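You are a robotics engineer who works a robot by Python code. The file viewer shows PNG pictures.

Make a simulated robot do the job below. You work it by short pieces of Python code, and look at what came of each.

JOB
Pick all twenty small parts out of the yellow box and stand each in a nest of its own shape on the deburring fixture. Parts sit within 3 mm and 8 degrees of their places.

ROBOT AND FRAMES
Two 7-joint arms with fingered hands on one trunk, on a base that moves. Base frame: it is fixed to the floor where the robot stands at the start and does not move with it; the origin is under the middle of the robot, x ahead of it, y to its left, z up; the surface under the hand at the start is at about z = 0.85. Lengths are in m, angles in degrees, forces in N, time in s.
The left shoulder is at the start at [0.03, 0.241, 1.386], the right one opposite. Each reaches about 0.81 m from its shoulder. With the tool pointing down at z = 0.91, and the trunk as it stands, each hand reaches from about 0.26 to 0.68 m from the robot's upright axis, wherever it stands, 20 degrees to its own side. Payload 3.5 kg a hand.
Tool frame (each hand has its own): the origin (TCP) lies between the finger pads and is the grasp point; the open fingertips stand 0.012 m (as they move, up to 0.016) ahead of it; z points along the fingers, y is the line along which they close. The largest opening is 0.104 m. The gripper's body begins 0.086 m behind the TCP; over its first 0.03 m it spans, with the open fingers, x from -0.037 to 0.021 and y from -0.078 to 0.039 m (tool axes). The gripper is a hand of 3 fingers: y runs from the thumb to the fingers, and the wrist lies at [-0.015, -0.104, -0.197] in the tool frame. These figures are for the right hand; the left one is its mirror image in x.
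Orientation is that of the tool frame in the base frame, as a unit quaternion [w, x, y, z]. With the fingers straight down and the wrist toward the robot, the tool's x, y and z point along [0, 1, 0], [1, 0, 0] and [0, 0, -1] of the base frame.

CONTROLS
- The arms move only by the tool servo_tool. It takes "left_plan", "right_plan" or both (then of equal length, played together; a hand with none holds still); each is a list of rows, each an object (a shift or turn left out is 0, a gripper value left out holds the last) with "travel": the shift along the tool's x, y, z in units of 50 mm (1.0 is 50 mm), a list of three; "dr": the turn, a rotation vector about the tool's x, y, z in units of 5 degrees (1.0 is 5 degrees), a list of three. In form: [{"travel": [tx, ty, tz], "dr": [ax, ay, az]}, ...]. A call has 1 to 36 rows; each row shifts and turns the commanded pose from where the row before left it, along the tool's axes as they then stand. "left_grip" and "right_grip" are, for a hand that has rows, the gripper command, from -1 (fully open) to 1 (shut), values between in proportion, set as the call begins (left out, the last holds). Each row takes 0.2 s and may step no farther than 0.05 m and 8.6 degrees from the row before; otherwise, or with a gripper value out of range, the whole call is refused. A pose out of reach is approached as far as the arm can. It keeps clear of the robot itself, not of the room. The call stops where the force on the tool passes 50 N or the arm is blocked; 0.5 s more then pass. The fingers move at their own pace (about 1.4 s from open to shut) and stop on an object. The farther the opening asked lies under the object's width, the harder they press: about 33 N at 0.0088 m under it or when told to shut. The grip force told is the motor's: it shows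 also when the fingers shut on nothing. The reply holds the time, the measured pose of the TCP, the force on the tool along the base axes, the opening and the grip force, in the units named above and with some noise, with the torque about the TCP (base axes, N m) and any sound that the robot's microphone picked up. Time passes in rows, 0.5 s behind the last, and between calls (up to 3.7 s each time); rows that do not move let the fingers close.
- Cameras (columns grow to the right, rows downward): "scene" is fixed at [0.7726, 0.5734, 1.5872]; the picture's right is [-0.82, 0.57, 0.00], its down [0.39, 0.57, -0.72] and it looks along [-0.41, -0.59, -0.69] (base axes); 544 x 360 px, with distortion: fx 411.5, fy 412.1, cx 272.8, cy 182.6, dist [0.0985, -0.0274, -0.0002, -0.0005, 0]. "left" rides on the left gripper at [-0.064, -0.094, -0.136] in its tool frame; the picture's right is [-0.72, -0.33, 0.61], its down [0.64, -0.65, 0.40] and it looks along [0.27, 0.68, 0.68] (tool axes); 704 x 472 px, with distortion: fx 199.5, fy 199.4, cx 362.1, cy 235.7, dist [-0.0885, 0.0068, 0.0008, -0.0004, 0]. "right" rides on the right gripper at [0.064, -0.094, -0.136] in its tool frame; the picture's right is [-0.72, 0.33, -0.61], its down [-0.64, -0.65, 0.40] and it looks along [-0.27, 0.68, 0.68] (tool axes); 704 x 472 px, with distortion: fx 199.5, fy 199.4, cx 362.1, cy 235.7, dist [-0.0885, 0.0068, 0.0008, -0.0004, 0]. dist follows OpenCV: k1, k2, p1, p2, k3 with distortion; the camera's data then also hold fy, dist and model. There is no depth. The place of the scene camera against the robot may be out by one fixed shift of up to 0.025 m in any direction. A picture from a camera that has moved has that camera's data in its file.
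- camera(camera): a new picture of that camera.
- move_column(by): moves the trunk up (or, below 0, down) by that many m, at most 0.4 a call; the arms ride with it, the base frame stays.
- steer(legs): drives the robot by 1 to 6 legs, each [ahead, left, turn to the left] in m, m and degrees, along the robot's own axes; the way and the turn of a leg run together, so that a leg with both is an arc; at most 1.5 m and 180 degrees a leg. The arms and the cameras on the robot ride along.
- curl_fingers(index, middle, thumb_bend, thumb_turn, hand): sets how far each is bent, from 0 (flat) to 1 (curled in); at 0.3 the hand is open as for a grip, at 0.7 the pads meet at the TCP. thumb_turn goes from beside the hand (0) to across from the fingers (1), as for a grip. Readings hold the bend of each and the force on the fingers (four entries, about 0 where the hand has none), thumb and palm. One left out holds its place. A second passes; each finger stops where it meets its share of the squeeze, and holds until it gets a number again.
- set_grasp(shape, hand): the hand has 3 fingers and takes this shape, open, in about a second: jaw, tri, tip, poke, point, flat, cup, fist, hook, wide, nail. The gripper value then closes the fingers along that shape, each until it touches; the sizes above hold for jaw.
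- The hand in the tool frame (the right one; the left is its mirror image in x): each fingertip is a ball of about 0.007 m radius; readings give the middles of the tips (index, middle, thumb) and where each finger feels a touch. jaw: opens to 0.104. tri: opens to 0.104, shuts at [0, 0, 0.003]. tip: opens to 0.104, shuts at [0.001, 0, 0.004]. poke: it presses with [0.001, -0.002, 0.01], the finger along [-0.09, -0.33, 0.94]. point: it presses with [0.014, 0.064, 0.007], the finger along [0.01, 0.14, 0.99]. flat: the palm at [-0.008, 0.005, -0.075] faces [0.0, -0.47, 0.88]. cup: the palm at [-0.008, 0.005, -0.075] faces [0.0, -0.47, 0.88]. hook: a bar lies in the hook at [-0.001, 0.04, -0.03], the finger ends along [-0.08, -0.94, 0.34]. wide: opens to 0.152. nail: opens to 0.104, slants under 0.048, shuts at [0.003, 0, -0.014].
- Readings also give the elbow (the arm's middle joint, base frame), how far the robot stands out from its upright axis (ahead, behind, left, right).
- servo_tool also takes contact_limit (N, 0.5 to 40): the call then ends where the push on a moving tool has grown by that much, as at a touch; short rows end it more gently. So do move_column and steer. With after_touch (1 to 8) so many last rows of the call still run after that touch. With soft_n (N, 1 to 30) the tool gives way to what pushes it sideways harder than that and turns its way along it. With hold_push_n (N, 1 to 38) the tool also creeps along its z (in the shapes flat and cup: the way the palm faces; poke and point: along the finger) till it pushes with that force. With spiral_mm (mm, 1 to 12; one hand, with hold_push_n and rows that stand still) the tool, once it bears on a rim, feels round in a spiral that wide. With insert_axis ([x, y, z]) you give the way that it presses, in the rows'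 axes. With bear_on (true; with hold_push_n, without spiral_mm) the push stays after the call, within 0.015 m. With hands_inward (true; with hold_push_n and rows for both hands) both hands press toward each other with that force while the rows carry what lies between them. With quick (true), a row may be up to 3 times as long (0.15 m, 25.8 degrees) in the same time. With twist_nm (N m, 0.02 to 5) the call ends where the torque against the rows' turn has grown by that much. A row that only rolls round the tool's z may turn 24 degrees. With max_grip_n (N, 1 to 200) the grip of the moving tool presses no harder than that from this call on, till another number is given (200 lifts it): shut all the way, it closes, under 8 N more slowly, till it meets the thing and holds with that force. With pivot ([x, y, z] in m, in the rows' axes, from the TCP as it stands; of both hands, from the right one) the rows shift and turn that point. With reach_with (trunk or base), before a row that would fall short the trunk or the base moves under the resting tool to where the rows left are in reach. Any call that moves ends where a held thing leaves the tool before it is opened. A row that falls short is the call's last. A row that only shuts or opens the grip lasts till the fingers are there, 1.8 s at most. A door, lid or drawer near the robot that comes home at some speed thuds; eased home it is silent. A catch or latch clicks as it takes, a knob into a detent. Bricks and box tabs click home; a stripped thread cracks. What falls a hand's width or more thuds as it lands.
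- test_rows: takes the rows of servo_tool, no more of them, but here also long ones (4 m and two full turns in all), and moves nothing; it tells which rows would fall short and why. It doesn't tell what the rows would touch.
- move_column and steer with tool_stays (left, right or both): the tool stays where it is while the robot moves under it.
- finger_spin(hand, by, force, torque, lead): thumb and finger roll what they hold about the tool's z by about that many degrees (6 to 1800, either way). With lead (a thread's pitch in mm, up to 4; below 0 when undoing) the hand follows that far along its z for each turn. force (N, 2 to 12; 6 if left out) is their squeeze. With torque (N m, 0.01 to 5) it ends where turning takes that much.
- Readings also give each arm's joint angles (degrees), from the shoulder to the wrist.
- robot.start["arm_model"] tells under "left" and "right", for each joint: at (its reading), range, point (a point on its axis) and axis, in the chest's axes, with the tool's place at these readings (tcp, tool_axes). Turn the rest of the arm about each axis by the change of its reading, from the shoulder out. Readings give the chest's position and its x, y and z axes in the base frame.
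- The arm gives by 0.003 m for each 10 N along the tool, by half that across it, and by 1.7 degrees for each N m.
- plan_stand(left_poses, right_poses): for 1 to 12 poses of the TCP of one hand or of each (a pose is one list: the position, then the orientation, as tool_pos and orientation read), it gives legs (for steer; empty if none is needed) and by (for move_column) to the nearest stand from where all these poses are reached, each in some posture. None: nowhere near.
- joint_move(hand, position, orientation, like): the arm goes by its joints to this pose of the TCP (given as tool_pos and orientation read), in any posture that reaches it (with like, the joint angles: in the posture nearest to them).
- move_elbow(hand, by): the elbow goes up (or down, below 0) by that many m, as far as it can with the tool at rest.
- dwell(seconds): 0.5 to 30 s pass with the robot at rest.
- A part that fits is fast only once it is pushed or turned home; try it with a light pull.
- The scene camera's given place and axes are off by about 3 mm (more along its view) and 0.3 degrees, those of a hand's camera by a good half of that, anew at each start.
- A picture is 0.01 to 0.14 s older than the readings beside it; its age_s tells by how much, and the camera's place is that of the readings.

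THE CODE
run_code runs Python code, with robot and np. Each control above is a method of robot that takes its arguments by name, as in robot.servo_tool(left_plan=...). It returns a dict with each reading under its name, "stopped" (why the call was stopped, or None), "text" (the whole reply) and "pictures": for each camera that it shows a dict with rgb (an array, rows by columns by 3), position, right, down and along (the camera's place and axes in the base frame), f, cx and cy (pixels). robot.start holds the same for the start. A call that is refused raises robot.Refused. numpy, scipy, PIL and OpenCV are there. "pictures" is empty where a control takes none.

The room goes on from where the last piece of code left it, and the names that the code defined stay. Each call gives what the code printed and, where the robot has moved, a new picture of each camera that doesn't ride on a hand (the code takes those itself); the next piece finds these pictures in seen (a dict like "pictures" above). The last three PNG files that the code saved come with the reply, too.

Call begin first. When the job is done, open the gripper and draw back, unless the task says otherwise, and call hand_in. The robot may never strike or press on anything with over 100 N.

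Request:
begin()

```text
The code runs in /workdir/runs/start0.
t: 0.0
left_tool_pos: [0.5473, 0.0171, 1.2629]
left_orientation: [-0.001, 0.707, 0.707, 0.001]
left_wrist_force: [0.5, -0.3, -0.7]
left_ft_torque: [0.0, 0.01, 0.0]
left_width: 0.1034
left_finger_force: 0.0
left_shape: jaw
left_bend: [0.3, 0.3, 0.3, 0.97]
left_finger forces: [0.1, 0.0, 0.0, 0.0, 0.1, 0.0]
left_fingertips: [[-0.0062, 0.0578, 0.0034], [0.0112, 0.0589, 0.0035], [-0.0006, -0.0585, 0.002]]
left_joint angles: [66.1, -4.8, -36.1, 84.6, 12.9, -109.3, 38.8]
left_elbow: [0.3111, 0.1977, 1.2781]
right_tool_pos: [0.3398, -0.2912, 1.091]
right_orientation: [0.0, 0.707, 0.707, 0.0]
right_wrist_force: [0.1, -0.2, -0.3]
right_ft_torque: [0.0, -0.01, -0.03]
right_width: 0.1037
right_finger_force: 0.1
right_shape: jaw
right_bend: [0.3, 0.3, 0.3, 0.97]
right_finger forces: [0.1, 0.1, 0.1, 0.1, 0.0, 0.1]
right_fingertips: [[0.0051, 0.0577, 0.0032], [-0.0108, 0.0587, 0.0048], [0.0003, -0.0592, 0.0023]]
right_joint angles: [-6.1, 33.2, 4.5, 143.6, 26.4, -94.6, 23.7]
right_elbow: [0.0269, -0.4053, 1.1324]
trunk travel left (down, up): [-0.481, 0.273]
robot x, y, heading: [0.0002, 0.0025, -0.0]
stands out: [0.624, 0.24, 0.299, 0.479]
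chest position: [0.01, -0.0001, 1.387]
chest axes: [[0.9996, 0.0, -0.0282], [0.0, 1.0, 0.0], [0.0282, 0.0, 0.9996]]
at 0 s; pictures: scene
```

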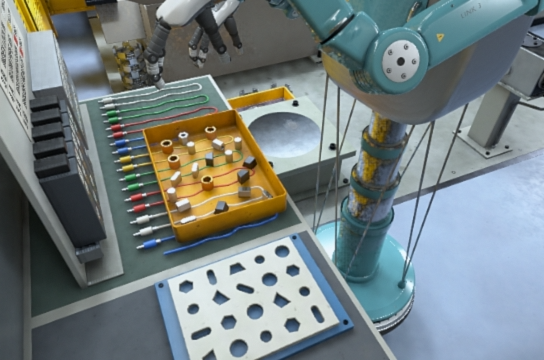

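```python
import numpy as np, cv2, json
from PIL import Image
print(robot.start.keys())
print(robot.start['arm_model'])
p=robot.start['pictures']['scene']
print({k:v for k,v in p.items() if k!='rgb'})
Image.fromarray(p['rgb']).resize((1632,1080),Image.LANCZOS).save('s.png')
for c in ['left','right']:
    r=robot.camera(camera=c)
    q=r['pictures'][c]
    print({k:v for k,v in q.items() if k!='rgb'})
    Image.fromarray(q['rgb']).resize((1408,944),Image.LANCZOS).save(c+'.png')
```

```text
dict_keys(['stopped', 'text', 't', 'left_tool_pos', 'left_orientation', 'left_wrist_force', 'left_ft_torque', 'left_width', 'left_finger_force', 'left_shape', 'left_bend', 'left_finger forces', 'left_fingertips', 'left_joint angles', 'left_elbow', 'right_tool_pos', 'right_orientation', 'right_wrist_force', 'right_ft_torque', 'right_width', 'right_finger_force', 'right_shape', 'right_bend', 'right_finger forces', 'right_fingertips', 'right_joint angles', 'right_elbow', 'trunk travel left (down, up)', 'robot x, y, heading', 'stands out', 'chest position', 'chest axes', 'pictures', 'arm_model'])
{'left': {'at': [66.05, -4.8, -36.06, 84.55, 12.89, -109.29, 38.84], 'range': [[-66.0, 170.0], [-23.0, 147.0], [-147.0, 147.0], [2.0, 144.0], [-164.0, 164.0], [-115.0, 115.0], [-172.0, 172.0]], 'point': [[0.02, 0.1735, 0.0], [0.02, 0.2405, 0.0], [0.1024, 0.2329, -0.0366], [0.3028, 0.1984, -0.1002], [0.3609, 0.1449, -0.05], [0.4306, 0.0329, 0.0858], [0.465, 0.0329, 0.0428]], 'axis': [[0.0, -1.0, 0.0], [0.4059, 0.0, 0.9139], [-0.9107, 0.0836, 0.4045], [-0.3008, -0.8055, -0.5105], [-0.3683, 0.5919, -0.717], [-0.4894, -0.7791, -0.3918], [-0.6245, -0.0006, 0.7811]], 'slides': [False, False, False, False, False, False, False], 'tcp': [0.5407, 0.0179, -0.1084], 'tool_axes': [[-0.0006, 1.0, 0.0002], [0.9996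, 0.0006, 0.0287], [0.0287, 0.0003, -0.9996]]}, 'right': {'at': [-6.14, 33.16, 4.5, 143.57, 26.35, -94.55, 23.69], 'range': [[-66.0, 170.0], [-23.0, 147.0], [-147.0, 147.0], [2.0, 144.0], [-164.0, 164.0], [-115.0, 115.0], [-172.0, 172.0]], 'point': [[0.02, -0.1735, 0.0], [0.02, -0.2405, 0.0], [0.0119, -0.29, -0.0753], [0.0216, -0.4074, -0.2529], [0.1022, -0.3825, -0.2123], [0.2278, -0.3066, -0.0927], [0.2621, -0.3066, -0.1357]], 'axis': [[0.0, -1.0, 0.0], [-0.9943, 0.0, 0.107], [-0.0895, -0.547, -0.8324], [-0.0196, -0.8346, 0.5505], [0.6634, 0.4011, 0.6317], [0.3144, -0.9155, 0.2511], [0.6242, 0.0001, -0.7813]], 'slides': [False, False, False, False, False, False, False], 'tcp': [0.3378, -0.2915, -0.2869], 'tool_axes': [[-0.0006, 1.0, -0.0003], [0.9996, 0.0006, 0.0283], [0.0283, -0.0003, -0.9996]]}}
{'position': array([0.7726, 0.5734, 1.5872]), 'right': array([-0.8228,  0.5684,  0.    ]), 'down': array([ 0.3945,  0.5712, -0.7198]), 'along': array([-0.4091, -0.5922, -0.6942]), 'f': 411.5, 'cx': 272.8, 'cy': 182.6, 'fy': 412.1, 'dist': array([ 0.0985, -0.0274, -0.0002, -0.0005,  0.    ]), 'model': 'radial', 'age_s': 0.024}
{'position': array([ 0.4536, -0.0473,  1.3965]), 'right': array([-0.3247, -0.7203, -0.6129]), 'down': array([-0.6531,  0.6396, -0.4056]), 'along': array([ 0.6842,  0.2686, -0.678 ]), 'f': 199.5, 'cx': 362.1, 'cy': 235.7, 'fy': 199.4, 'dist': array([-0.0885,  0.0068,  0.0008, -0.0004,  0.    ]), 'model': 'radial', 'age_s': 0.033}
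{'position': array([ 0.2445, -0.2269,  1.2255]), 'right': array([ 0.3258, -0.7197,  0.6132]), 'down': array([-0.6516, -0.6408, -0.4059]), 'along': array([ 0.685 , -0.2673, -0.6777]), 'f': 199.5, 'cx': 362.1, 'cy': 235.7, 'fy': 199.4, 'dist': array([-0.0885,  0.0068,  0.0008, -0.0004,  0.    ]), 'model': 'radial', 'age_s': 0.026}
at 0 s; pictures: s.png, left.png, right.png
```

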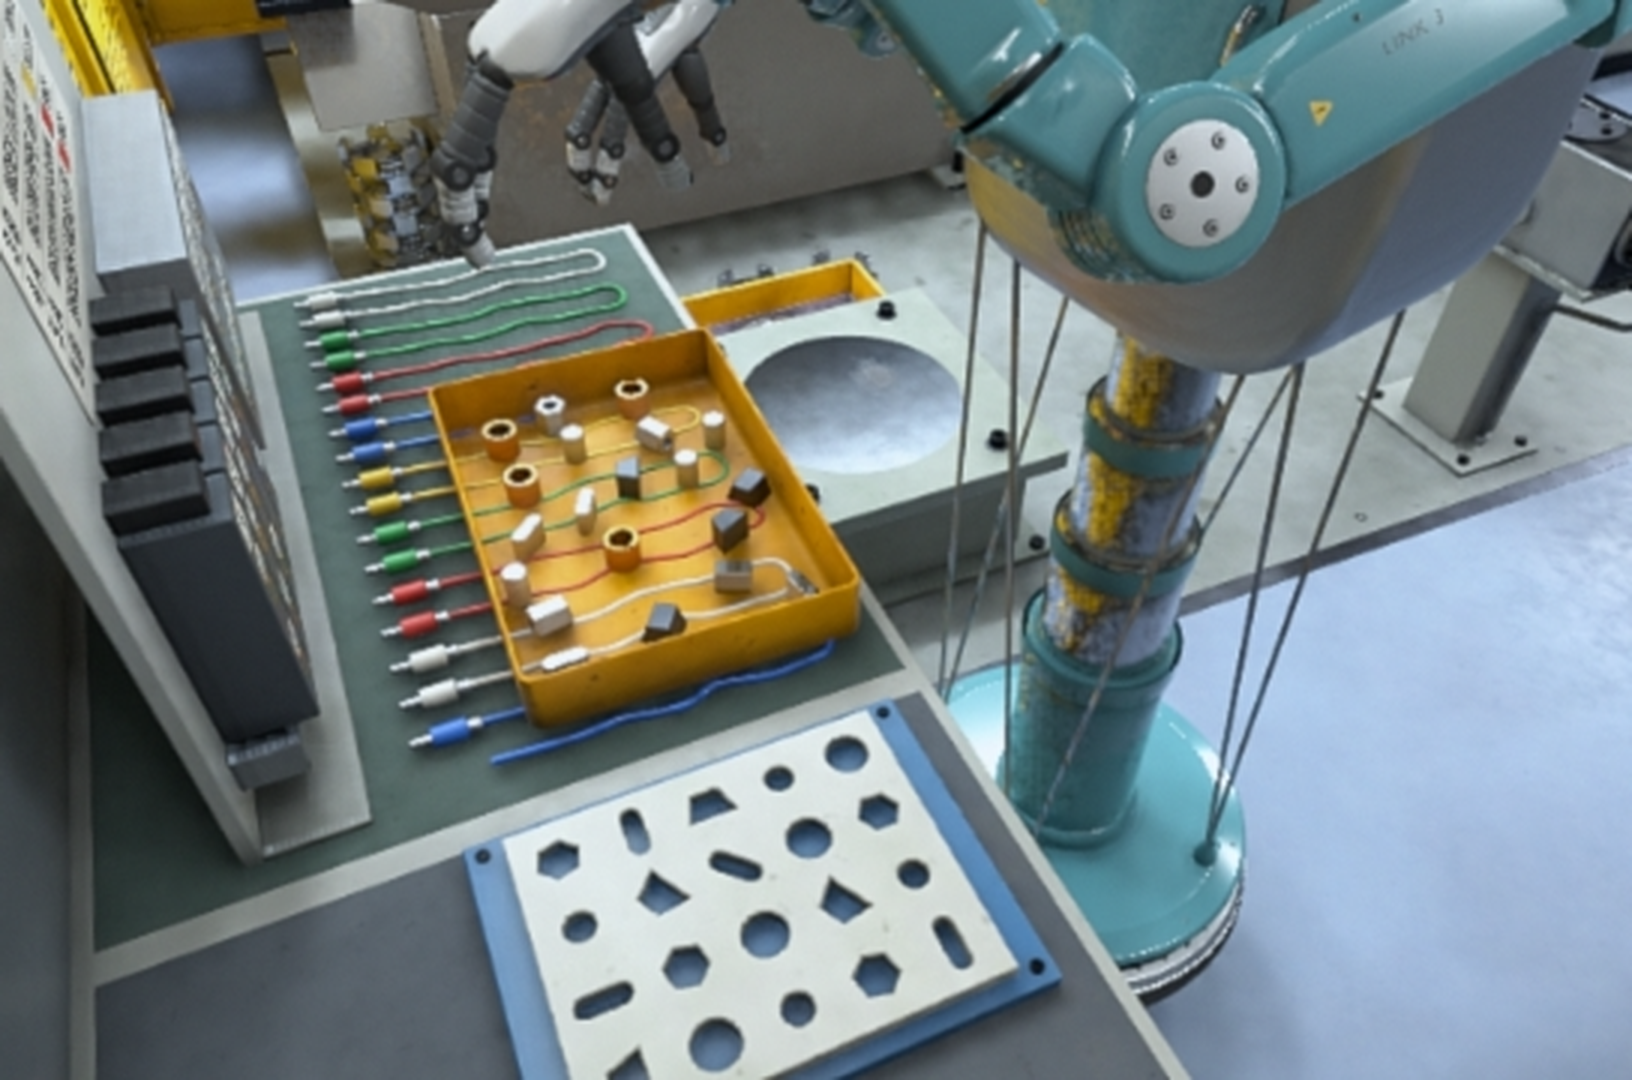

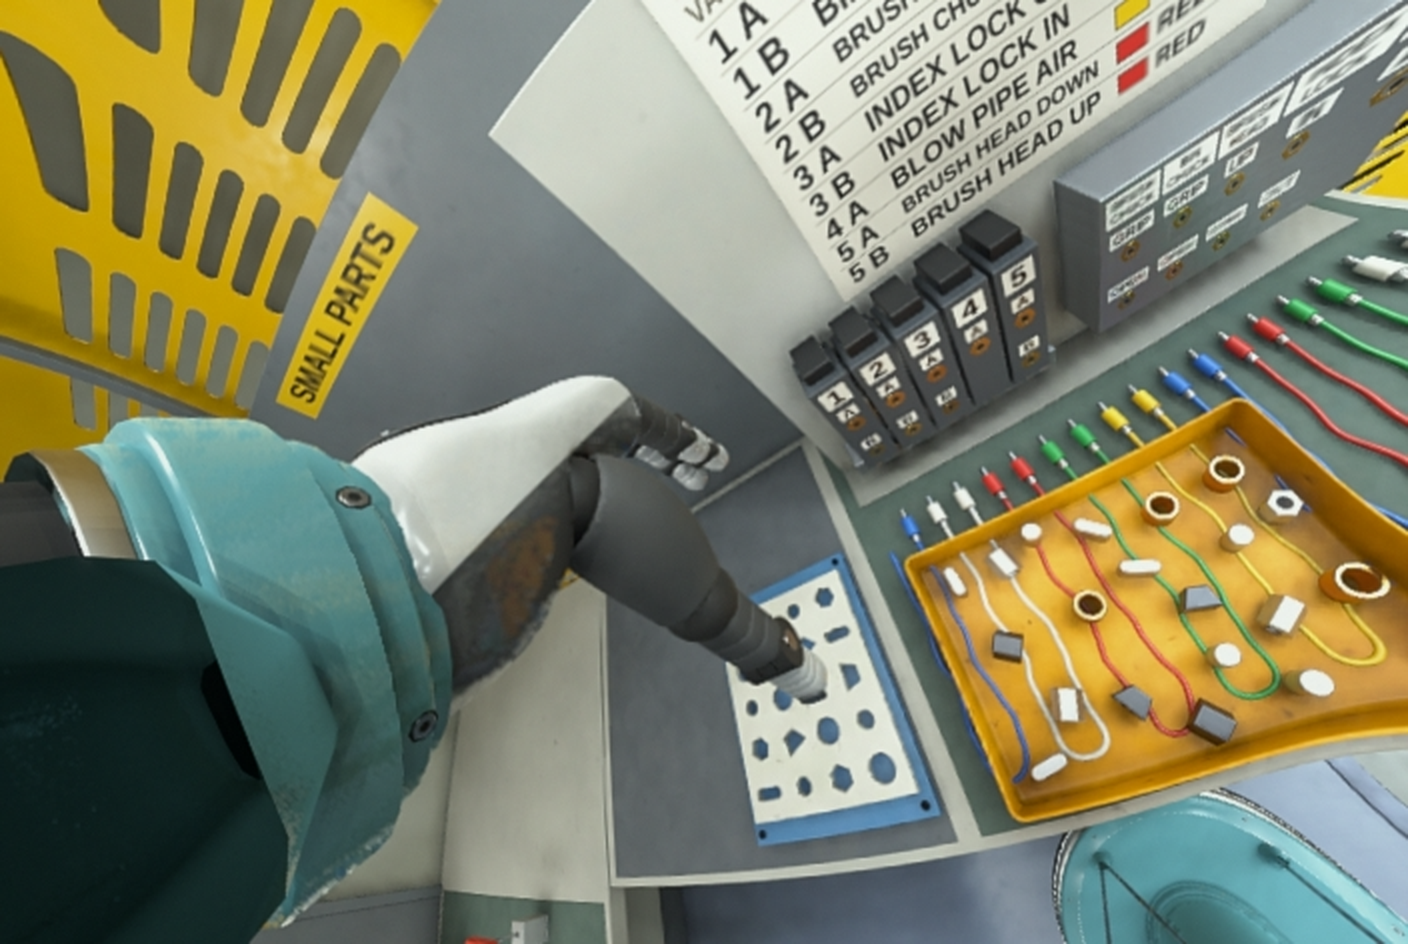

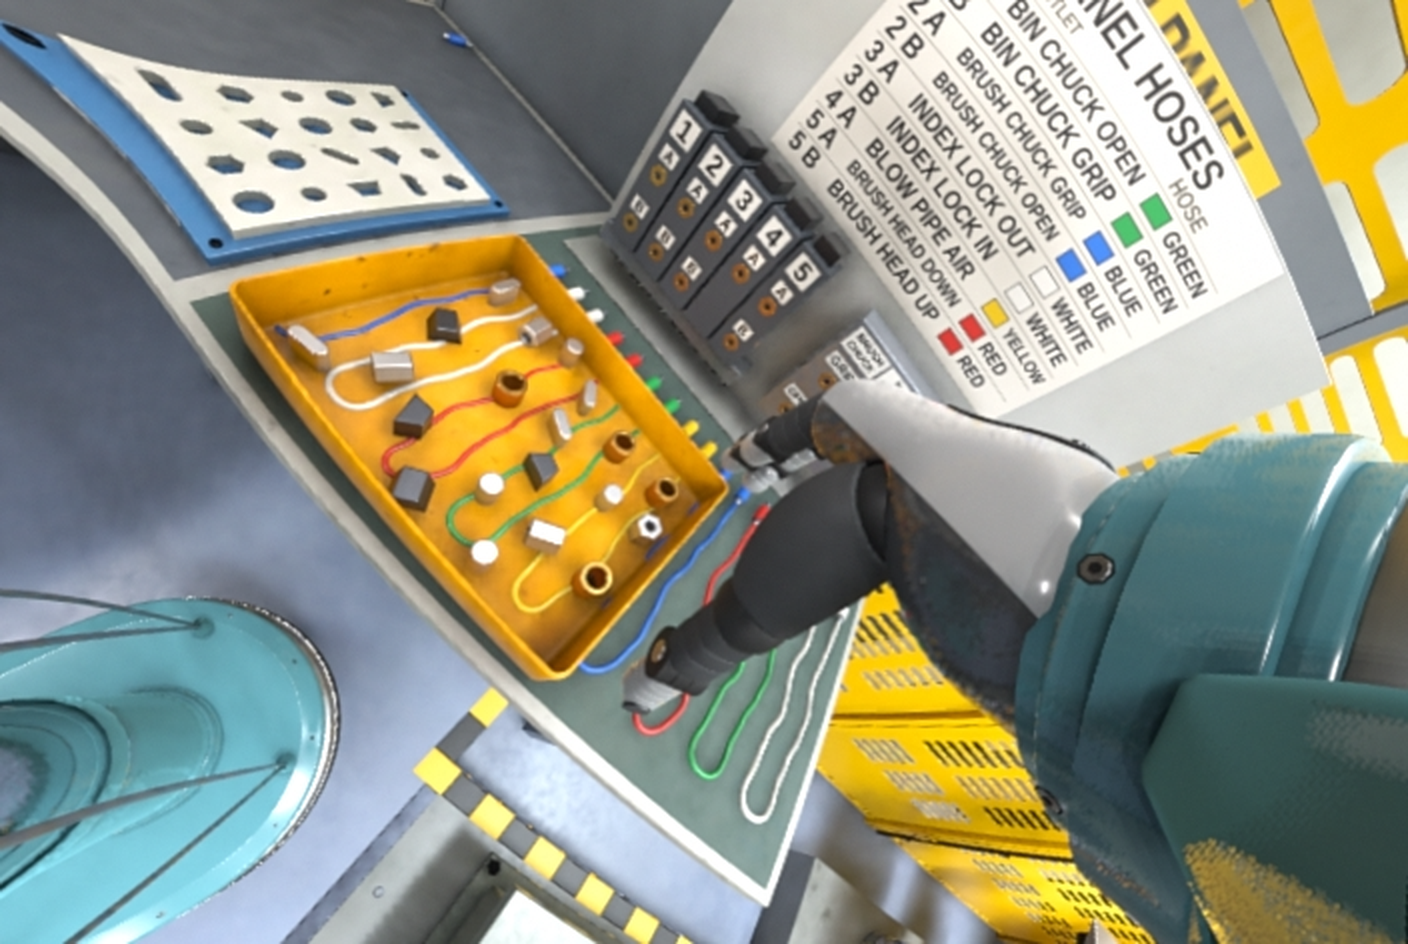

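```python
import time
helper = r'''
import numpy as np, cv2, time, pickle
from PIL import Image, ImageDraw
from scipy.spatial.transform import Rotation as Rot
def camR(p):
    R=np.array([p['right'],p['down'],p['along']],float)
    u,s,vt=np.linalg.svd(R); return u@vt
def camK(p): return np.array([[p['f'],0,p['cx']],[0,p['fy'],p['cy']],[0,0,1.]])
def proj(p,X):
    X=np.asarray(X,float); sh=X.shape[:-1]
    c=(X.reshape(-1,3)-p['position'])@camR(p).T
    z=np.maximum(c[:,2],1e-6); x=c[:,0]/z; y=c[:,1]/z
    k1,k2,p1,p2,k3=p['dist']; r2=x*x+y*y
    d=1+k1*r2+k2*r2*r2+k3*r2**3
    xd=x*d+2*p1*x*y+p2*(r2+2*x*x); yd=y*d+p1*(r2+2*y*y)+2*p2*x*y
    uv=np.stack([p['f']*xd+p['cx'],p['fy']*yd+p['cy']],1)
    lim=9 if p['f']<300 else 1.5
    uv[(c[:,2]<=1e-3)|(r2>lim)]=-1e4
    return uv.reshape(*sh,2)
def ray(p,uv):
    uv=np.asarray(uv,float); sh=uv.shape[:-1]; uv=uv.reshape(-1,2)
    xd=(uv[:,0]-p['cx'])/p['f']; yd=(uv[:,1]-p['cy'])/p['fy']
    k1,k2,p1,p2,k3=p['dist']; x=xd.copy(); y=yd.copy()
    for i in range(80):
        r2=x*x+y*y; d=1+k1*r2+k2*r2*r2+k3*r2**3
        x=(xd-2*p1*x*y-p2*(r2+2*x*x))/d; y=(yd-p1*(r2+2*y*y)-2*p2*x*y)/d
    v=np.stack([x,y,np.ones_like(x)],1)@camR(p)
    v/=np.linalg.norm(v,axis=1,keepdims=True)
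    return v.reshape(*sh,3)
def onz(p,uv,z):
    v=ray(p,uv); t=(z-p['position'][2])/v[...,2]
    return p['position']+v*t[...,None]
def tri(obs):
    A=np.zeros((3,3)); b=np.zeros(3)
    for p,uv in obs:
        v=ray(p,uv); M=np.eye(3)-np.outer(v,v); A+=M; b+=M@p['position']
    X=np.linalg.solve(A,b)
    return X,[np.round(proj(p,X)-uv,1) for p,uv in obs]
def ortho(p,z,x0,x1,y0,y1,res=0.0004,grid=None,interp=cv2.INTER_CUBIC):
    # picture: up = +x, left = +y
    xs=np.arange(x1,x0,-res); ys=np.arange(y1,y0,-res)
    X,Y=np.meshgrid(xs,ys,indexing='ij')
    uv=proj(p,np.stack([X,Y,np.full_like(X,z)],-1)).astype(np.float32)
    im=cv2.remap(p['rgb'],uv[...,0],uv[...,1],interp)
    if grid:
        im=im.copy()
        for x in np.arange(np.ceil(x0/grid)*grid,x1,grid):
            r=int(round((x1-x)/res)); cv2.line(im,(0,r),(12,r),(255,0,255),1); cv2.putText(im,'%.3f'%x,(14,r+4),0,0.4,(255,0,255),1)
            for y in np.arange(np.ceil(y0/grid)*grid,y1,grid):
                c=int(round((y1-y)/res)); cv2.drawMarker(im,(c,r),(255,0,255),cv2.MARKER_CROSS,5,1)
        for y in np.arange(np.ceil(y0/grid)*grid,y1,grid):
            c=int(round((y1-y)/res)); cv2.putText(im,'%.3f'%y,(c-18,12),0,0.4,(255,0,255),1)
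    return im
def save(im,n,s=1):
    I=Image.fromarray(im)
    if s!=1: I=I.resize((int(I.width*s),int(I.height*s)),Image.LANCZOS)
    I.save(n)
def cam(c): return robot.camera(camera=c)['pictures'][c]
def q2R(q): return Rot.from_quat([q[1],q[2],q[3],q[0]]).as_matrix()
def R2q(R):
    q=Rot.from_matrix(R).as_quat(); return [float(q[3]),float(q[0]),float(q[1]),float(q[2])]
'''
open('helper.py','w').write(helper); exec(helper)
S0=robot.start['pictures']['scene']; L0=cam('left'); R0=cam('right')
# fixture corner screws
print(tri([(S0,np.array([882,712])/3-.33),(L0,np.array([925,805])/2-.25),(R0,np.array([215,243])/2-.25)]))
print(tri([(L0,np.array([925,805])/2-.25),(R0,np.array([215,243])/2-.25)]))
print(tri([(L0,np.array([835,562])/2-.25),(R0,np.array([498,205])/2-.25)]))
print(tri([(L0,np.array([762,834])/2-.25),(R0,np.array([28,36])/2-.25)]))
print('part tops')
for a,b in [((1310,682),(484,552)),((1227,655),(490,484)),((1240,536),(610,494)),((1031,532),(573,345))]:
    print(tri([(L0,np.array(a)/2-.25),(R0,np.array(b)/2-.25)]))
print('rim')
for a,b in [((1020,818),(232,288)),((906,560),(522,238)),((1240,400),(727,488))]:
    print(tri([(L0,np.array(a)/2-.25),(R0,np.array(b)/2-.25)]))
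for n,p in [('a',S0),('b',L0),('c',R0)]:
    save(ortho(p,0.865,0.2,0.75,-0.35,0.5,0.0006,0.05),n+'.png')
```

```text
(array([0.41221437, 0.12839368, 0.867691  ]), [array([-1.1,  0.7]), array([0.7, 2.9]), array([ 1.7, -0.3])])
(array([0.41427275, 0.13084389, 0.86276007]), [array([-0.3,  1.8]), array([2.6, 0.6])])
(array([0.70328055, 0.07570698, 0.86285751]), [array([-0.3,  1. ]), array([1.2, 0.4])])
(array([0.45501489, 0.33939748, 0.86544286]), [array([-0.4,  1.3]), array([6.7, 3.7])])
part tops
(array([ 0.35162338, -0.21390422,  0.87606983]), [array([-0.3,  1.7]), array([ 1.9, -0. ])])
(array([ 0.39842616, -0.18099746,  0.88055244]), [array([-0.4,  2. ]), array([2.3, 0.1])])
(array([ 0.4655125 , -0.2672453 ,  0.87922039]), [array([-0.7,  1.8]), array([1.8, 0.1])])
(array([ 0.5812416 , -0.13348958,  0.88564597]), [array([-0.4,  1.5]), array([1.6, 0.3])])
rim
(array([0.37660149, 0.04390922, 0.90812678]), [array([-0.2,  2.2]), array([3. , 0.6])])
(array([ 0.63099545, -0.00969865,  0.90783146]), [array([-0.2,  0.8]), array([0.9, 0.3])])
(array([ 0.5531567 , -0.36666642,  0.90382974]), [array([-0.3,  0.6]), array([0.5, 0.1])])
at 0 s; pictures: a.png, b.png, c.png
```

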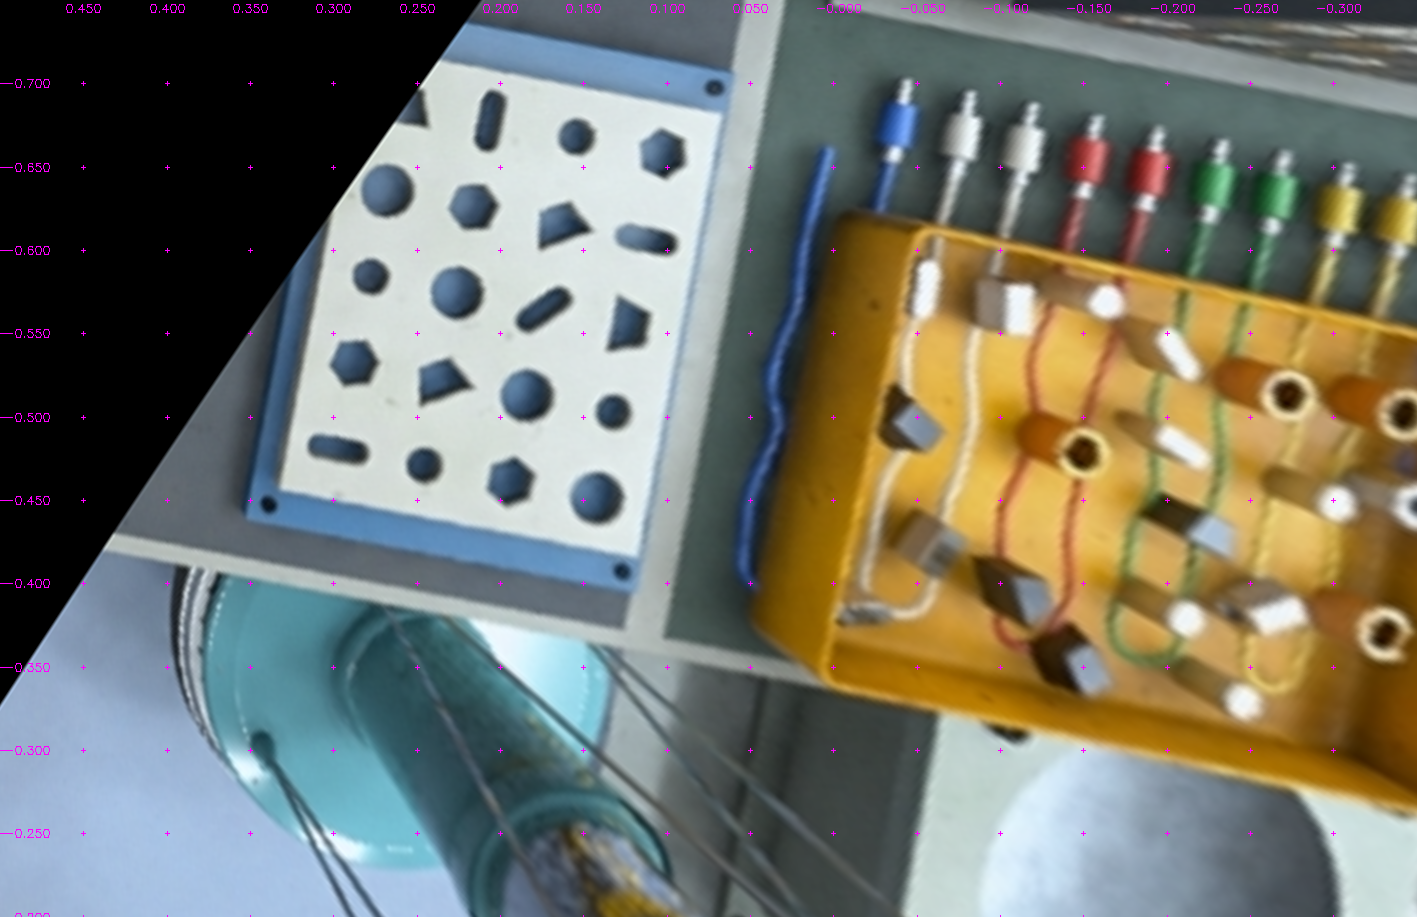

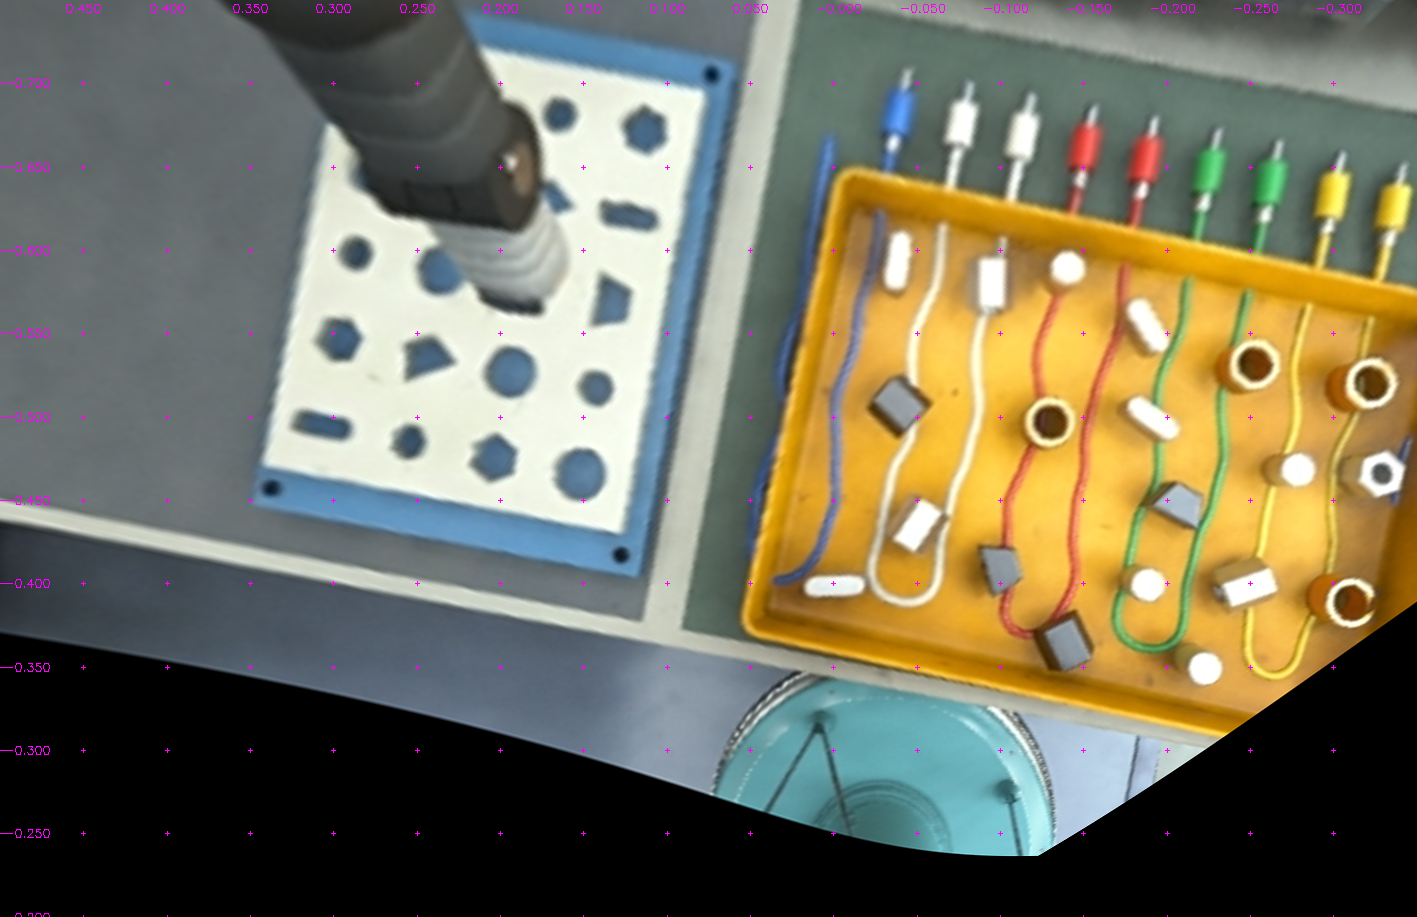

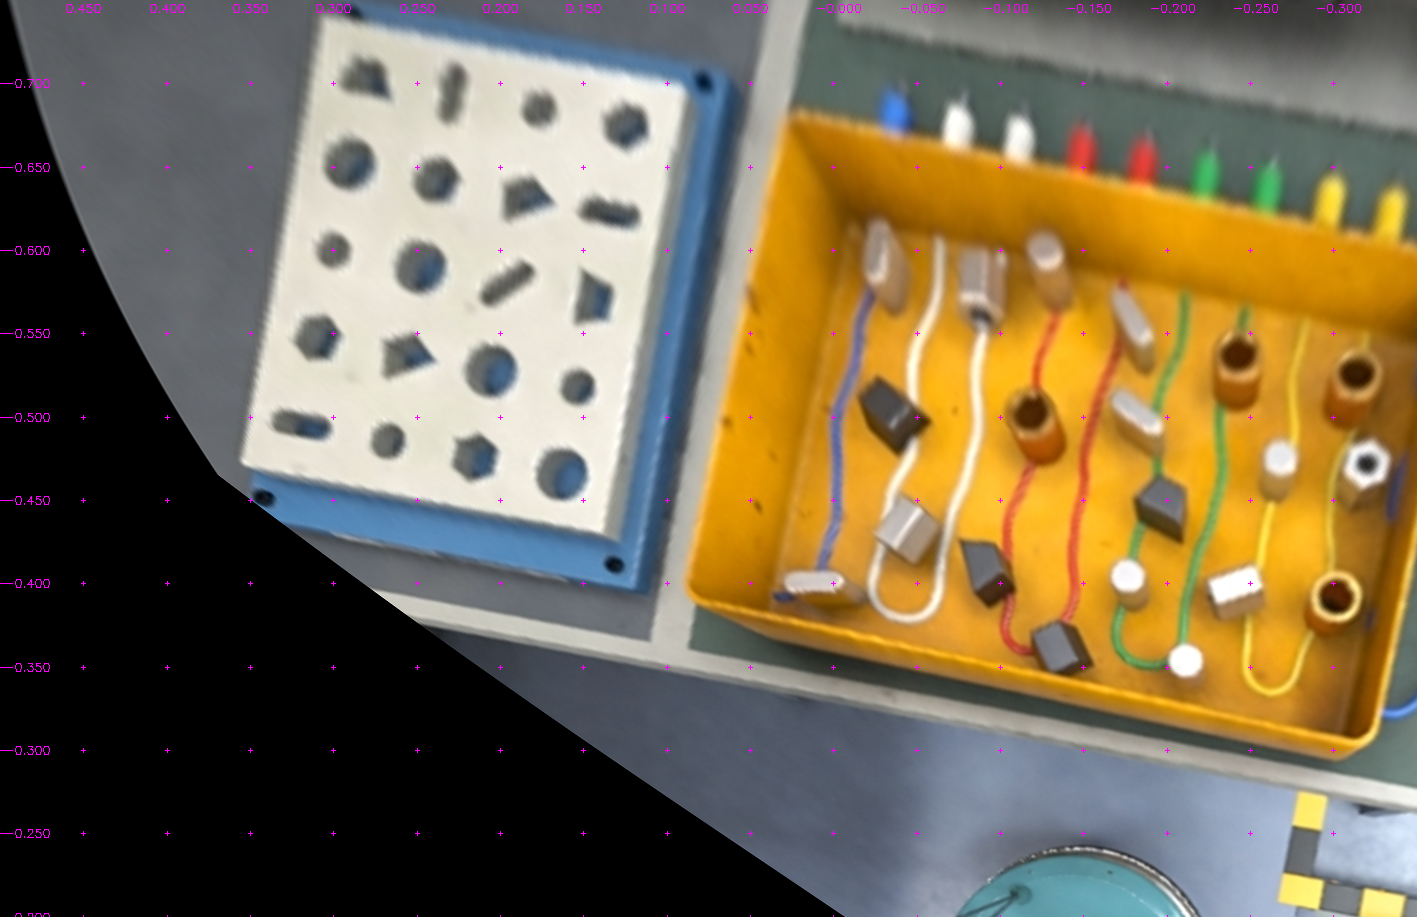

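```python
h2 = r'''
AM=robot.start['arm_model']
def rod(a,t):
    K=np.array([[0,-a[2],a[1]],[a[2],0,-a[0]],[-a[1],a[0],0]]); return np.eye(3)+np.sin(t)*K+(1-np.cos(t))*K@K
class Arm:
    def __init__(s,h):
        m=AM[h]; s.at=np.array(m['at']); s.rng=np.array(m['range']); s.pt=np.array(m['point']); s.ax=np.array(m['axis']); s.ax/=np.linalg.norm(s.ax,axis=1,keepdims=True)
        s.tcp=np.array(m['tcp']); R=np.array(m['tool_axes']).T; u,_,vt=np.linalg.svd(R); s.R=u@vt
    def fk(s,q):
        R=np.eye(3); t=np.zeros(3); P=[];A=[]
        for i in range(7):
            P.append(R@s.pt[i]+t); A.append(R@s.ax[i])
            Ri=rod(s.ax[i],np.radians(q[i]-s.at[i])); t=t+R@(s.pt[i]-Ri@s.pt[i]); R=R@Ri
        return R@s.tcp+t,R@s.R,np.array(P),np.array(A)
    def ik(s,p,R,q0,n=80,mar=3):
        q=np.array(q0,float); lo=s.rng[:,0]+mar; hi=s.rng[:,1]-mar
        for it in range(n):
            t,Rc,P,A=s.fk(q)
            e=np.r_[p-t,0.2*Rot.from_matrix(R@Rc.T).as_rotvec()]
            if np.linalg.norm(e)<3e-4: return q,True
            J=np.r_[np.cross(A,t-P).T,0.2*A.T]
            dq=J.T@np.linalg.solve(J@J.T+1e-4*np.eye(6),e)
            bl=((q<=lo)&(dq<0))|((q>=hi)&(dq>0))
            if bl.any():
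                J[:,bl]=0; dq=J.T@np.linalg.solve(J@J.T+1e-4*np.eye(6),e)
            dq=np.degrees(dq); dq*=min(1,20/max(1e-9,np.abs(dq).max()))
            q=np.clip(q+dq,lo,hi)
        return q,False
ARM={h:Arm(h) for h in ['left','right']}
def Rz(d): return rod(np.array([0,0,1.]),np.radians(d))
def Ry(d): return rod(np.array([0,1.,0]),np.radians(d))
def Rx(d): return rod(np.array([1.,0,0]),np.radians(d))
RD=np.array([[0,1,0],[1,0,0],[0,0,-1.]]).T
def down(yaw,tilt=0,pitch=0):
    # tool y points along base heading yaw; tilt about tool y; pitch about tool x
    return Rz(yaw)@RD@Ry(tilt)@Rx(pitch)
'''
open('h2.py','w').write(h2); exec(h2)
A=ARM['right']
t,R,P,Ax=A.fk(A.at); print(P, np.linalg.norm(P[3]-P[1]), np.linalg.norm(P[5]-P[3]), R.T@(P[5]-t))
pts={'f00':(0.455,0.143),'f03':(0.485,0.30),'f40':(0.66,0.105),'f43':(0.69,0.26),'bA':(0.39,-0.31),'bB':(0.52,-0.32),'bC':(0.59,-0.035),'bD':(0.40,0.0),'bM':(0.46,-0.2),'bE':(0.35,-0.21)}
t0=time.time()
for base in [(0.1,0.22,-11,1.25),(0.1,0.15,-11,1.25),(0.1,0.2,-11,1.35)]:
    print(base)
    Rb=Rz(base[2]); c=np.array([base[0],base[1],base[3]])
    for k,xy in pts.items():
        s=''
        for sg in (-1,1):
            q=np.array([40,30,0,90,20,-90,20.]); o=''
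            for yaw in range(0,sg*181,sg*15):
                q2,ok=A.ik(Rb.T@(np.array([*xy,0.89])-c),Rb.T@down(yaw),q,40)
                if ok:q=q2
                o+='#' if ok else '.'
            s+=(o[::-1]+'|' if sg<0 else o)
        print(k,s)
print(time.time()-t0)
```

```text
[[ 0.02   -0.1735  0.    ]
 [ 0.02   -0.2405  0.    ]
 [ 0.0119 -0.29   -0.0753]
 [ 0.0216 -0.4074 -0.2529]
 [ 0.1022 -0.3825 -0.2123]
 [ 0.2278 -0.3066 -0.0927]
 [ 0.2621 -0.3066 -0.1357]] 0.303012507992657 0.2798984101419656 [-0.01509437 -0.10446921 -0.19723082]
(0.1, 0.22, -11, 1.25)
f00 .........####|#############
f03 ...........##|#########....
f40 .........####|#####........
f43 .............|.............
bA #############|###########..
bB ...##########|####.........
bC .....########|#######......
bD .......######|#############
bM #############|#############
bE ...##########|#############
(0.1, 0.15, -11, 1.25)
f00 .........####|#############
f03 .............|.######......
f40 ..........###|#####........
f43 .............|.............
bA #############|#############
bB ..###########|######.......
bC .....########|########.....
bD ........#####|#############
bM .....########|#############
bE .....########|#############
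(0.1, 0.2, -11, 1.35)
f00 .....#.######|############.
f03 ............#|#######......
f40 ...........##|###..........
f43 .............|.............
bA #############|#########....
bB ....#########|###..........
bC ......#######|######.......
bD .....########|#############
bM #############|#########....
bE #############|#############
10.585755586624146
at 0 s; pictures: none, as the robot has not moved
```

```python
h3 = r'''
def vrod(a,t):
    t=np.asarray(t)[...,None,None]; K=np.array([[0,-a[2],a[1]],[a[2],0,-a[0]],[-a[1],a[0],0]]); return np.eye(3)+np.sin(t)*K+(1-np.cos(t))*(K@K)
def dec3(R,a,b,c):
    # R = rot(a,t1) rot(b,t2) rot(c,t3); two solutions
    v=R@c
    k=(a@b)*(b@c); Ac=a@c-k; Bs=a@np.cross(b,c)
    rho=np.hypot(Ac,Bs); ph=np.arctan2(Bs,Ac); x=np.clip((v@a-k)/rho,-1,1)
    out=[]
    for sg in (1,-1):
        t2=ph+sg*np.arccos(x); R2=vrod(b,t2); u=R2@c
        up=u-(u@a)[...,None]*a; vp=v-(v@a)[...,None]*a
        t1=np.arctan2(np.cross(up,vp)@a,(up*vp).sum(-1))
        R3=np.swapaxes(vrod(a,t1)@R2,-1,-2)@R
        e=np.cross(c,b); e/=np.linalg.norm(e); w=R3@e
        t3=np.arctan2(np.cross(e,w)@c,w@e)
        out.append(np.degrees(np.stack([t1,t2,t3],-1)))
    return out
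def wrap(a): return (a+180)%360-180
def ikall(s,p,R,n=36):
    S=s.pt[1]; W0=s.pt[5]; wl=s.R.T@(W0-s.tcp); W=p+R@wl; d=np.linalg.norm(W-S)
    if not hasattr(s,'tab'):
        qs=np.linspace(12,s.rng[3,1],200); s.tab=(qs,np.linalg.norm(vrod(s.ax[3],np.radians(qs-s.at[3]))@(W0-s.pt[3])+s.pt[3]-S,axis=1))
    qs,ds=s.tab
    if d>ds.max() or d<ds[-1]: return np.zeros((0,7)),np.zeros(0),np.zeros((0,3))
    i=ds.argmax(); q4=np.interp(d,ds[i:][::-1],qs[i:][::-1]); R4=rod(s.ax[3],np.radians(q4-s.at[3]))
    w=R4@(W0-s.pt[3])+s.pt[3]-S; w/=np.linalg.norm(w); u=(W-S)/d
    ax=np.cross(w,u); R0=rod(ax/np.linalg.norm(ax),np.arctan2(np.linalg.norm(ax),w@u))
    Rs=vrod(u,np.linspace(0,2*np.pi,n,endpoint=False))@R0
    Rw=np.swapaxes(Rs@R4,-1,-2)@R@s.R.T
    Q=[];E=[]; el=Rs@(s.pt[3]-S)+S
    for a in dec3(Rs,*s.ax[:3]):
        for b in dec3(Rw,*s.ax[4:]):
            Q.append(np.c_[wrap(a+s.at[:3]),np.full(n,q4),wrap(b+s.at[4:])]); E.append(el)
    Q=np.concatenate(Q); E=np.concatenate(E)
    m=np.minimum(Q-s.rng[:,0],s.rng[:,1]-Q).min(1)
    k=m>0
    return Q[k],m[k],E[k]
'''
open('h3.py','w').write(h3); exec(h3)
Q,m,E=ikall(A,A.tcp,A.R); print(len(Q)); print(np.round(Q[m.argsort()[-3:]],1), A.fk(Q[0])[0]-A.tcp)
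def okpose(base,p,R,mar=6):
    Rb=Rz(base[2]); c=np.array([base[0],base[1],base[3]])
    Q,m,E=ikall(A,Rb.T@(np.array(p)-c),Rb.T@R,24)
    k=(m>mar)&(E[:,2]+base[3]>1.04)&(Q[:,5]<0)&(Q[:,3]>20)
    return k.any()
def table(base,z=0.89,pr=True,tilt=0):
    mn=[]
    for k,xy in pts.items():
        s=''.join('#' if okpose(base,(*xy,z),down(y,tilt)) else '.' for y in range(-180,180,15))
        if pr: print(k,s[:12]+'|'+s[12:])
        mn.append(s.count('#'))
    return mn
def uv2xy(u,v): return (Rz(-11)@np.array([u,v,0]))[:2]
t0=time.time(); res=[]
for u in [0.07,0.10]:
  for v in [0.2,0.27,0.34]:
    for hd in [-11,10,30,50]:
      for zz in [1.25,1.35]:
        b=(*uv2xy(u,v),hd,zz); mn=table(b,pr=False); res.append((min(mn),sum(mn),u,v,hd,zz))
res.sort(reverse=True); print(res[:12],time.time()-t0)
r=res[0]; table((*uv2xy(r[2],r[3]),r[4],r[5]))
```

```text
32
[[ -4.6  60.6  -8.9 143.6  32.  -80.1  49.2]
 [ -6.4  51.5  -3.4 143.6  30.8 -85.2  40.8]
 [ -6.7  42.3   0.8 143.6  28.9 -90.   32.3]] [-1.92584853e-05  2.63396639e-05 -1.91513810e-05]
[(21, 232, 0.1, 0.2, 50, 1.35), (18, 226, 0.07, 0.2, 50, 1.35), (16, 224, 0.1, 0.27, 30, 1.35), (15, 228, 0.1, 0.27, 50, 1.35), (15, 225, 0.07, 0.27, 50, 1.35), (14, 220, 0.07, 0.27, 30, 1.35), (14, 194, 0.07, 0.34, 10, 1.25), (13, 220, 0.1, 0.34, 30, 1.35), (13, 204, 0.1, 0.34, 10, 1.35), (13, 197, 0.1, 0.34, 10, 1.25), (13, 191, 0.1, 0.27, 10, 1.25), (12, 222, 0.1, 0.2, 30, 1.35)] 32.709367990493774
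f00 ############|############
f03 #########.##|############
f40 ############|############
f43 #...########|############
bA ############|############
bB ############|##########.#
bC ############|############
bD ############|#####.######
bM ############|############
bE ############|.#########.#
at 0 s; pictures: none, as the robot has not moved
```

```python
h4 = r'''
LAST={}
def rd(c='right'):
    r=robot.camera(camera=c); LAST['r']=r; return r
def pose(h='right',r=None):
    r=r or rd(h); return np.array(r[h+'_tool_pos']),q2R(r[h+'_orientation'])
def rows_between(p0,R0,p1,R1,step=0.03,ang=7,nmin=1):
    rv=Rot.from_matrix(R0.T@R1).as_rotvec(); d=np.asarray(p1)-p0
    n=int(max(nmin,np.ceil(np.linalg.norm(d)/step),np.ceil(np.degrees(np.linalg.norm(rv))/ang)))
    rows=[]
    for i in range(n):
        Ri=R0@Rot.from_rotvec(rv*i/n).as_matrix()
        rows.append({'travel':[float(x) for x in Ri.T@d/n/0.05],'dr':[float(x) for x in np.degrees(rv)/n/5]})
    return rows
Z={'travel':[0,0,0],'dr':[0,0,0]}
def servo(rows,h='right',grip=None,**kw):
    a={h+'_plan':rows}
    if grip is not None: a[h+'_grip']=float(grip)
    r=robot.servo_tool(**a,**kw); LAST['r']=r; return r
def st(r=None,h='right'):
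    r=r or LAST['r']
    return 'pos %s F %s w %.4f gf %.1f q %s el %s stop %s'%(np.round(r[h+'_tool_pos'],4),r[h+'_wrist_force'],r[h+'_width'],r[h+'_finger_force'],np.round(r[h+'_joint angles']),np.round(r[h+'_elbow'],2),r['stopped'])
def goto(p,R=None,h='right',step=0.03,ang=7,hold=0,**kw):
    p0,R0=pose(h)
    if R is None: R=R0
    rows=rows_between(p0,R0,np.array(p,float),R,step,ang)+[Z]*hold
    for i in range(0,len(rows),36):
        r=servo(rows[i:i+36],h,**kw)
        if r['stopped']: print('STOPPED',r['stopped']); break
    return r
'''
open('h4.py','w').write(h4); exec(h4)
for i in range(4):
    r=rd(); print(r['t'],r['right_tool_pos'],r['right_orientation'],r['robot x, y, heading'],r['pictures']['right']['position'],r['pictures']['right']['along'])
r=goto([0.36,0.25,1.24],down(30),h='left'); print(r['text'])
save(cam('left')['rgb'],'a.png',2)
r=goto([0.28,0.33,1.2],down(80),h='left'); print(st(r,'left'))
save(cam('left')['rgb'],'b.png',2)
```

```text
Traceback (most recent call last):
  File "code5", line 34, in <module>
    r=rd(); print(r['t'],r['right_tool_pos'],r['right_orientation'],r['robot x, y, heading'],r['pictures']['right']['position'],r['pictures']['right']['along'])
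                  ~^^^^^
KeyError: 't'
at 0 s; pictures: none, as the robot has not moved
```

```python
r=robot.camera(camera='right'); print(r.keys(), r['text'])
for i in range(4):
    r=robot.dwell(seconds=0.5); p=cam('right'); print(r['t'],r['right_tool_pos'],r['right_orientation'],r['robot x, y, heading'],p['position'],p['along'])
print(r['text'])
```

```text
dict_keys(['stopped', 'text', 'taken', 'pictures']) taken
0.5 [0.3397, -0.2912, 1.091] [0.0, 0.707, 0.707, 0.0] [0.0002, 0.0025, -0.0] [ 0.2445 -0.2269  1.2255] [ 0.685  -0.267  -0.6778]
1.0 [0.3398, -0.2912, 1.091] [0.0, 0.707, 0.707, 0.0] [0.0002, 0.0025, -0.0] [ 0.2445 -0.2269  1.2255] [ 0.685  -0.2672 -0.6778]
1.5 [0.3398, -0.2912, 1.091] [0.0, 0.707, 0.707, 0.0] [0.0002, 0.0025, -0.0] [ 0.2445 -0.2269  1.2255] [ 0.685  -0.2672 -0.6777]
2.0 [0.3398, -0.2912, 1.091] [0.0, 0.707, 0.707, 0.0] [0.0002, 0.0025, -0.0] [ 0.2445 -0.2269  1.2255] [ 0.685  -0.2672 -0.6777]
t: 2.0
left_tool_pos: [0.5473, 0.0171, 1.2629]
left_orientation: [-0.001, 0.707, 0.707, 0.001]
left_wrist_force: [-0.4, -0.4, 0.3]
left_mean force: [-0.35, -0.28, 0.0]
left_ft_torque: [0.02, -0.02, 0.0]
left_width: 0.1034
left_finger_force: 0.0
left_shape: jaw
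left_bend: [0.3, 0.3, 0.3, 0.97]
left_finger forces: [0.1, 0.0, 0.1, 0.1, 0.0, 0.0]
left_fingertips: [[-0.0062, 0.0578, 0.0034], [0.0112, 0.0589, 0.0035], [-0.0006, -0.0585, 0.002]]
left_joint angles: [66.1, -4.8, -36.1, 84.6, 12.9, -109.3, 38.8]
left_elbow: [0.3111, 0.1977, 1.2781]
right_tool_pos: [0.3398, -0.2912, 1.091]
right_orientation: [0.0, 0.707, 0.707, 0.0]
right_wrist_force: [0.1, -0.2, -0.5]
right_mean force: [0.41, 0.09, 0.38]
right_ft_torque: [0.03, 0.0, 0.0]
right_width: 0.1037
right_finger_force: 0.0
right_shape: jaw
right_bend: [0.3, 0.3, 0.3, 0.97]
right_finger forces: [0.0, 0.0, 0.0, 0.0, 0.0, 0.0]
right_fingertips: [[0.0051, 0.0577, 0.0032], [-0.0108, 0.0587, 0.0048], [0.0003, -0.0592, 0.0023]]
right_joint angles: [-6.1, 33.2, 4.5, 143.6, 26.4, -94.6, 23.7]
right_elbow: [0.0269, -0.4053, 1.1324]
trunk travel left (down, up): [-0.481, 0.273]
robot x, y, heading: [0.0002, 0.0025, -0.0]
stands out: [0.624, 0.24, 0.299, 0.479]
chest position: [0.01, -0.0001, 1.387]
chest axes: [[0.9996, 0.0, -0.0282], [0.0, 1.0, 0.0], [0.0282, 0.0, 0.9996]]
at 2 s; pictures: scene
```

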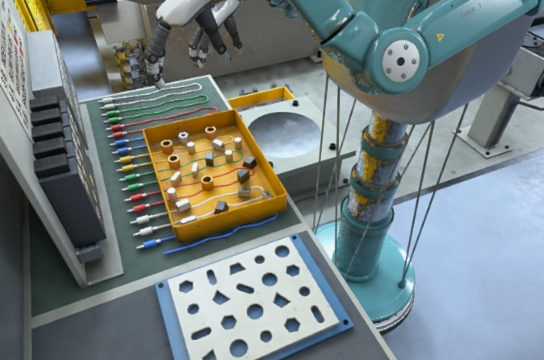

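```python
def rd(c=None):
    r=robot.dwell(seconds=0.5); LAST['r']=r; return r
def pose(h='right',r=None):
    r=r or LAST['r']; return np.array(r[h+'_tool_pos']),q2R(r[h+'_orientation'])
rd()
r=goto([0.40,0.25,1.24],down(25),h='left'); print(st(r,'left'))
save(cam('left')['rgb'],'a.png',2)
r=goto([0.28,0.36,1.2],down(80),h='left'); print(st(r,'left'), r['stands out'])
save(cam('left')['rgb'],'b.png',2)
```

```text
pos [0.4002 0.2507 1.2391] F [0.4, 0.7, 0.0] w 0.1036 gf 0.0 q [  87.   58.  -72.  135.   60. -107.   93.] el [0.21 0.48 1.38] stop None
pos [0.3348 0.3129 1.2172] F [-0.3, 0.0, -1.1] w 0.1036 gf 0.0 q [ 101.   65.  -93.  144.   69. -116.  129.] el [0.18 0.5  1.41] stop None [0.416, 0.24, 0.562, 0.479]
at 6 s; pictures: scene, a.png, b.png
```

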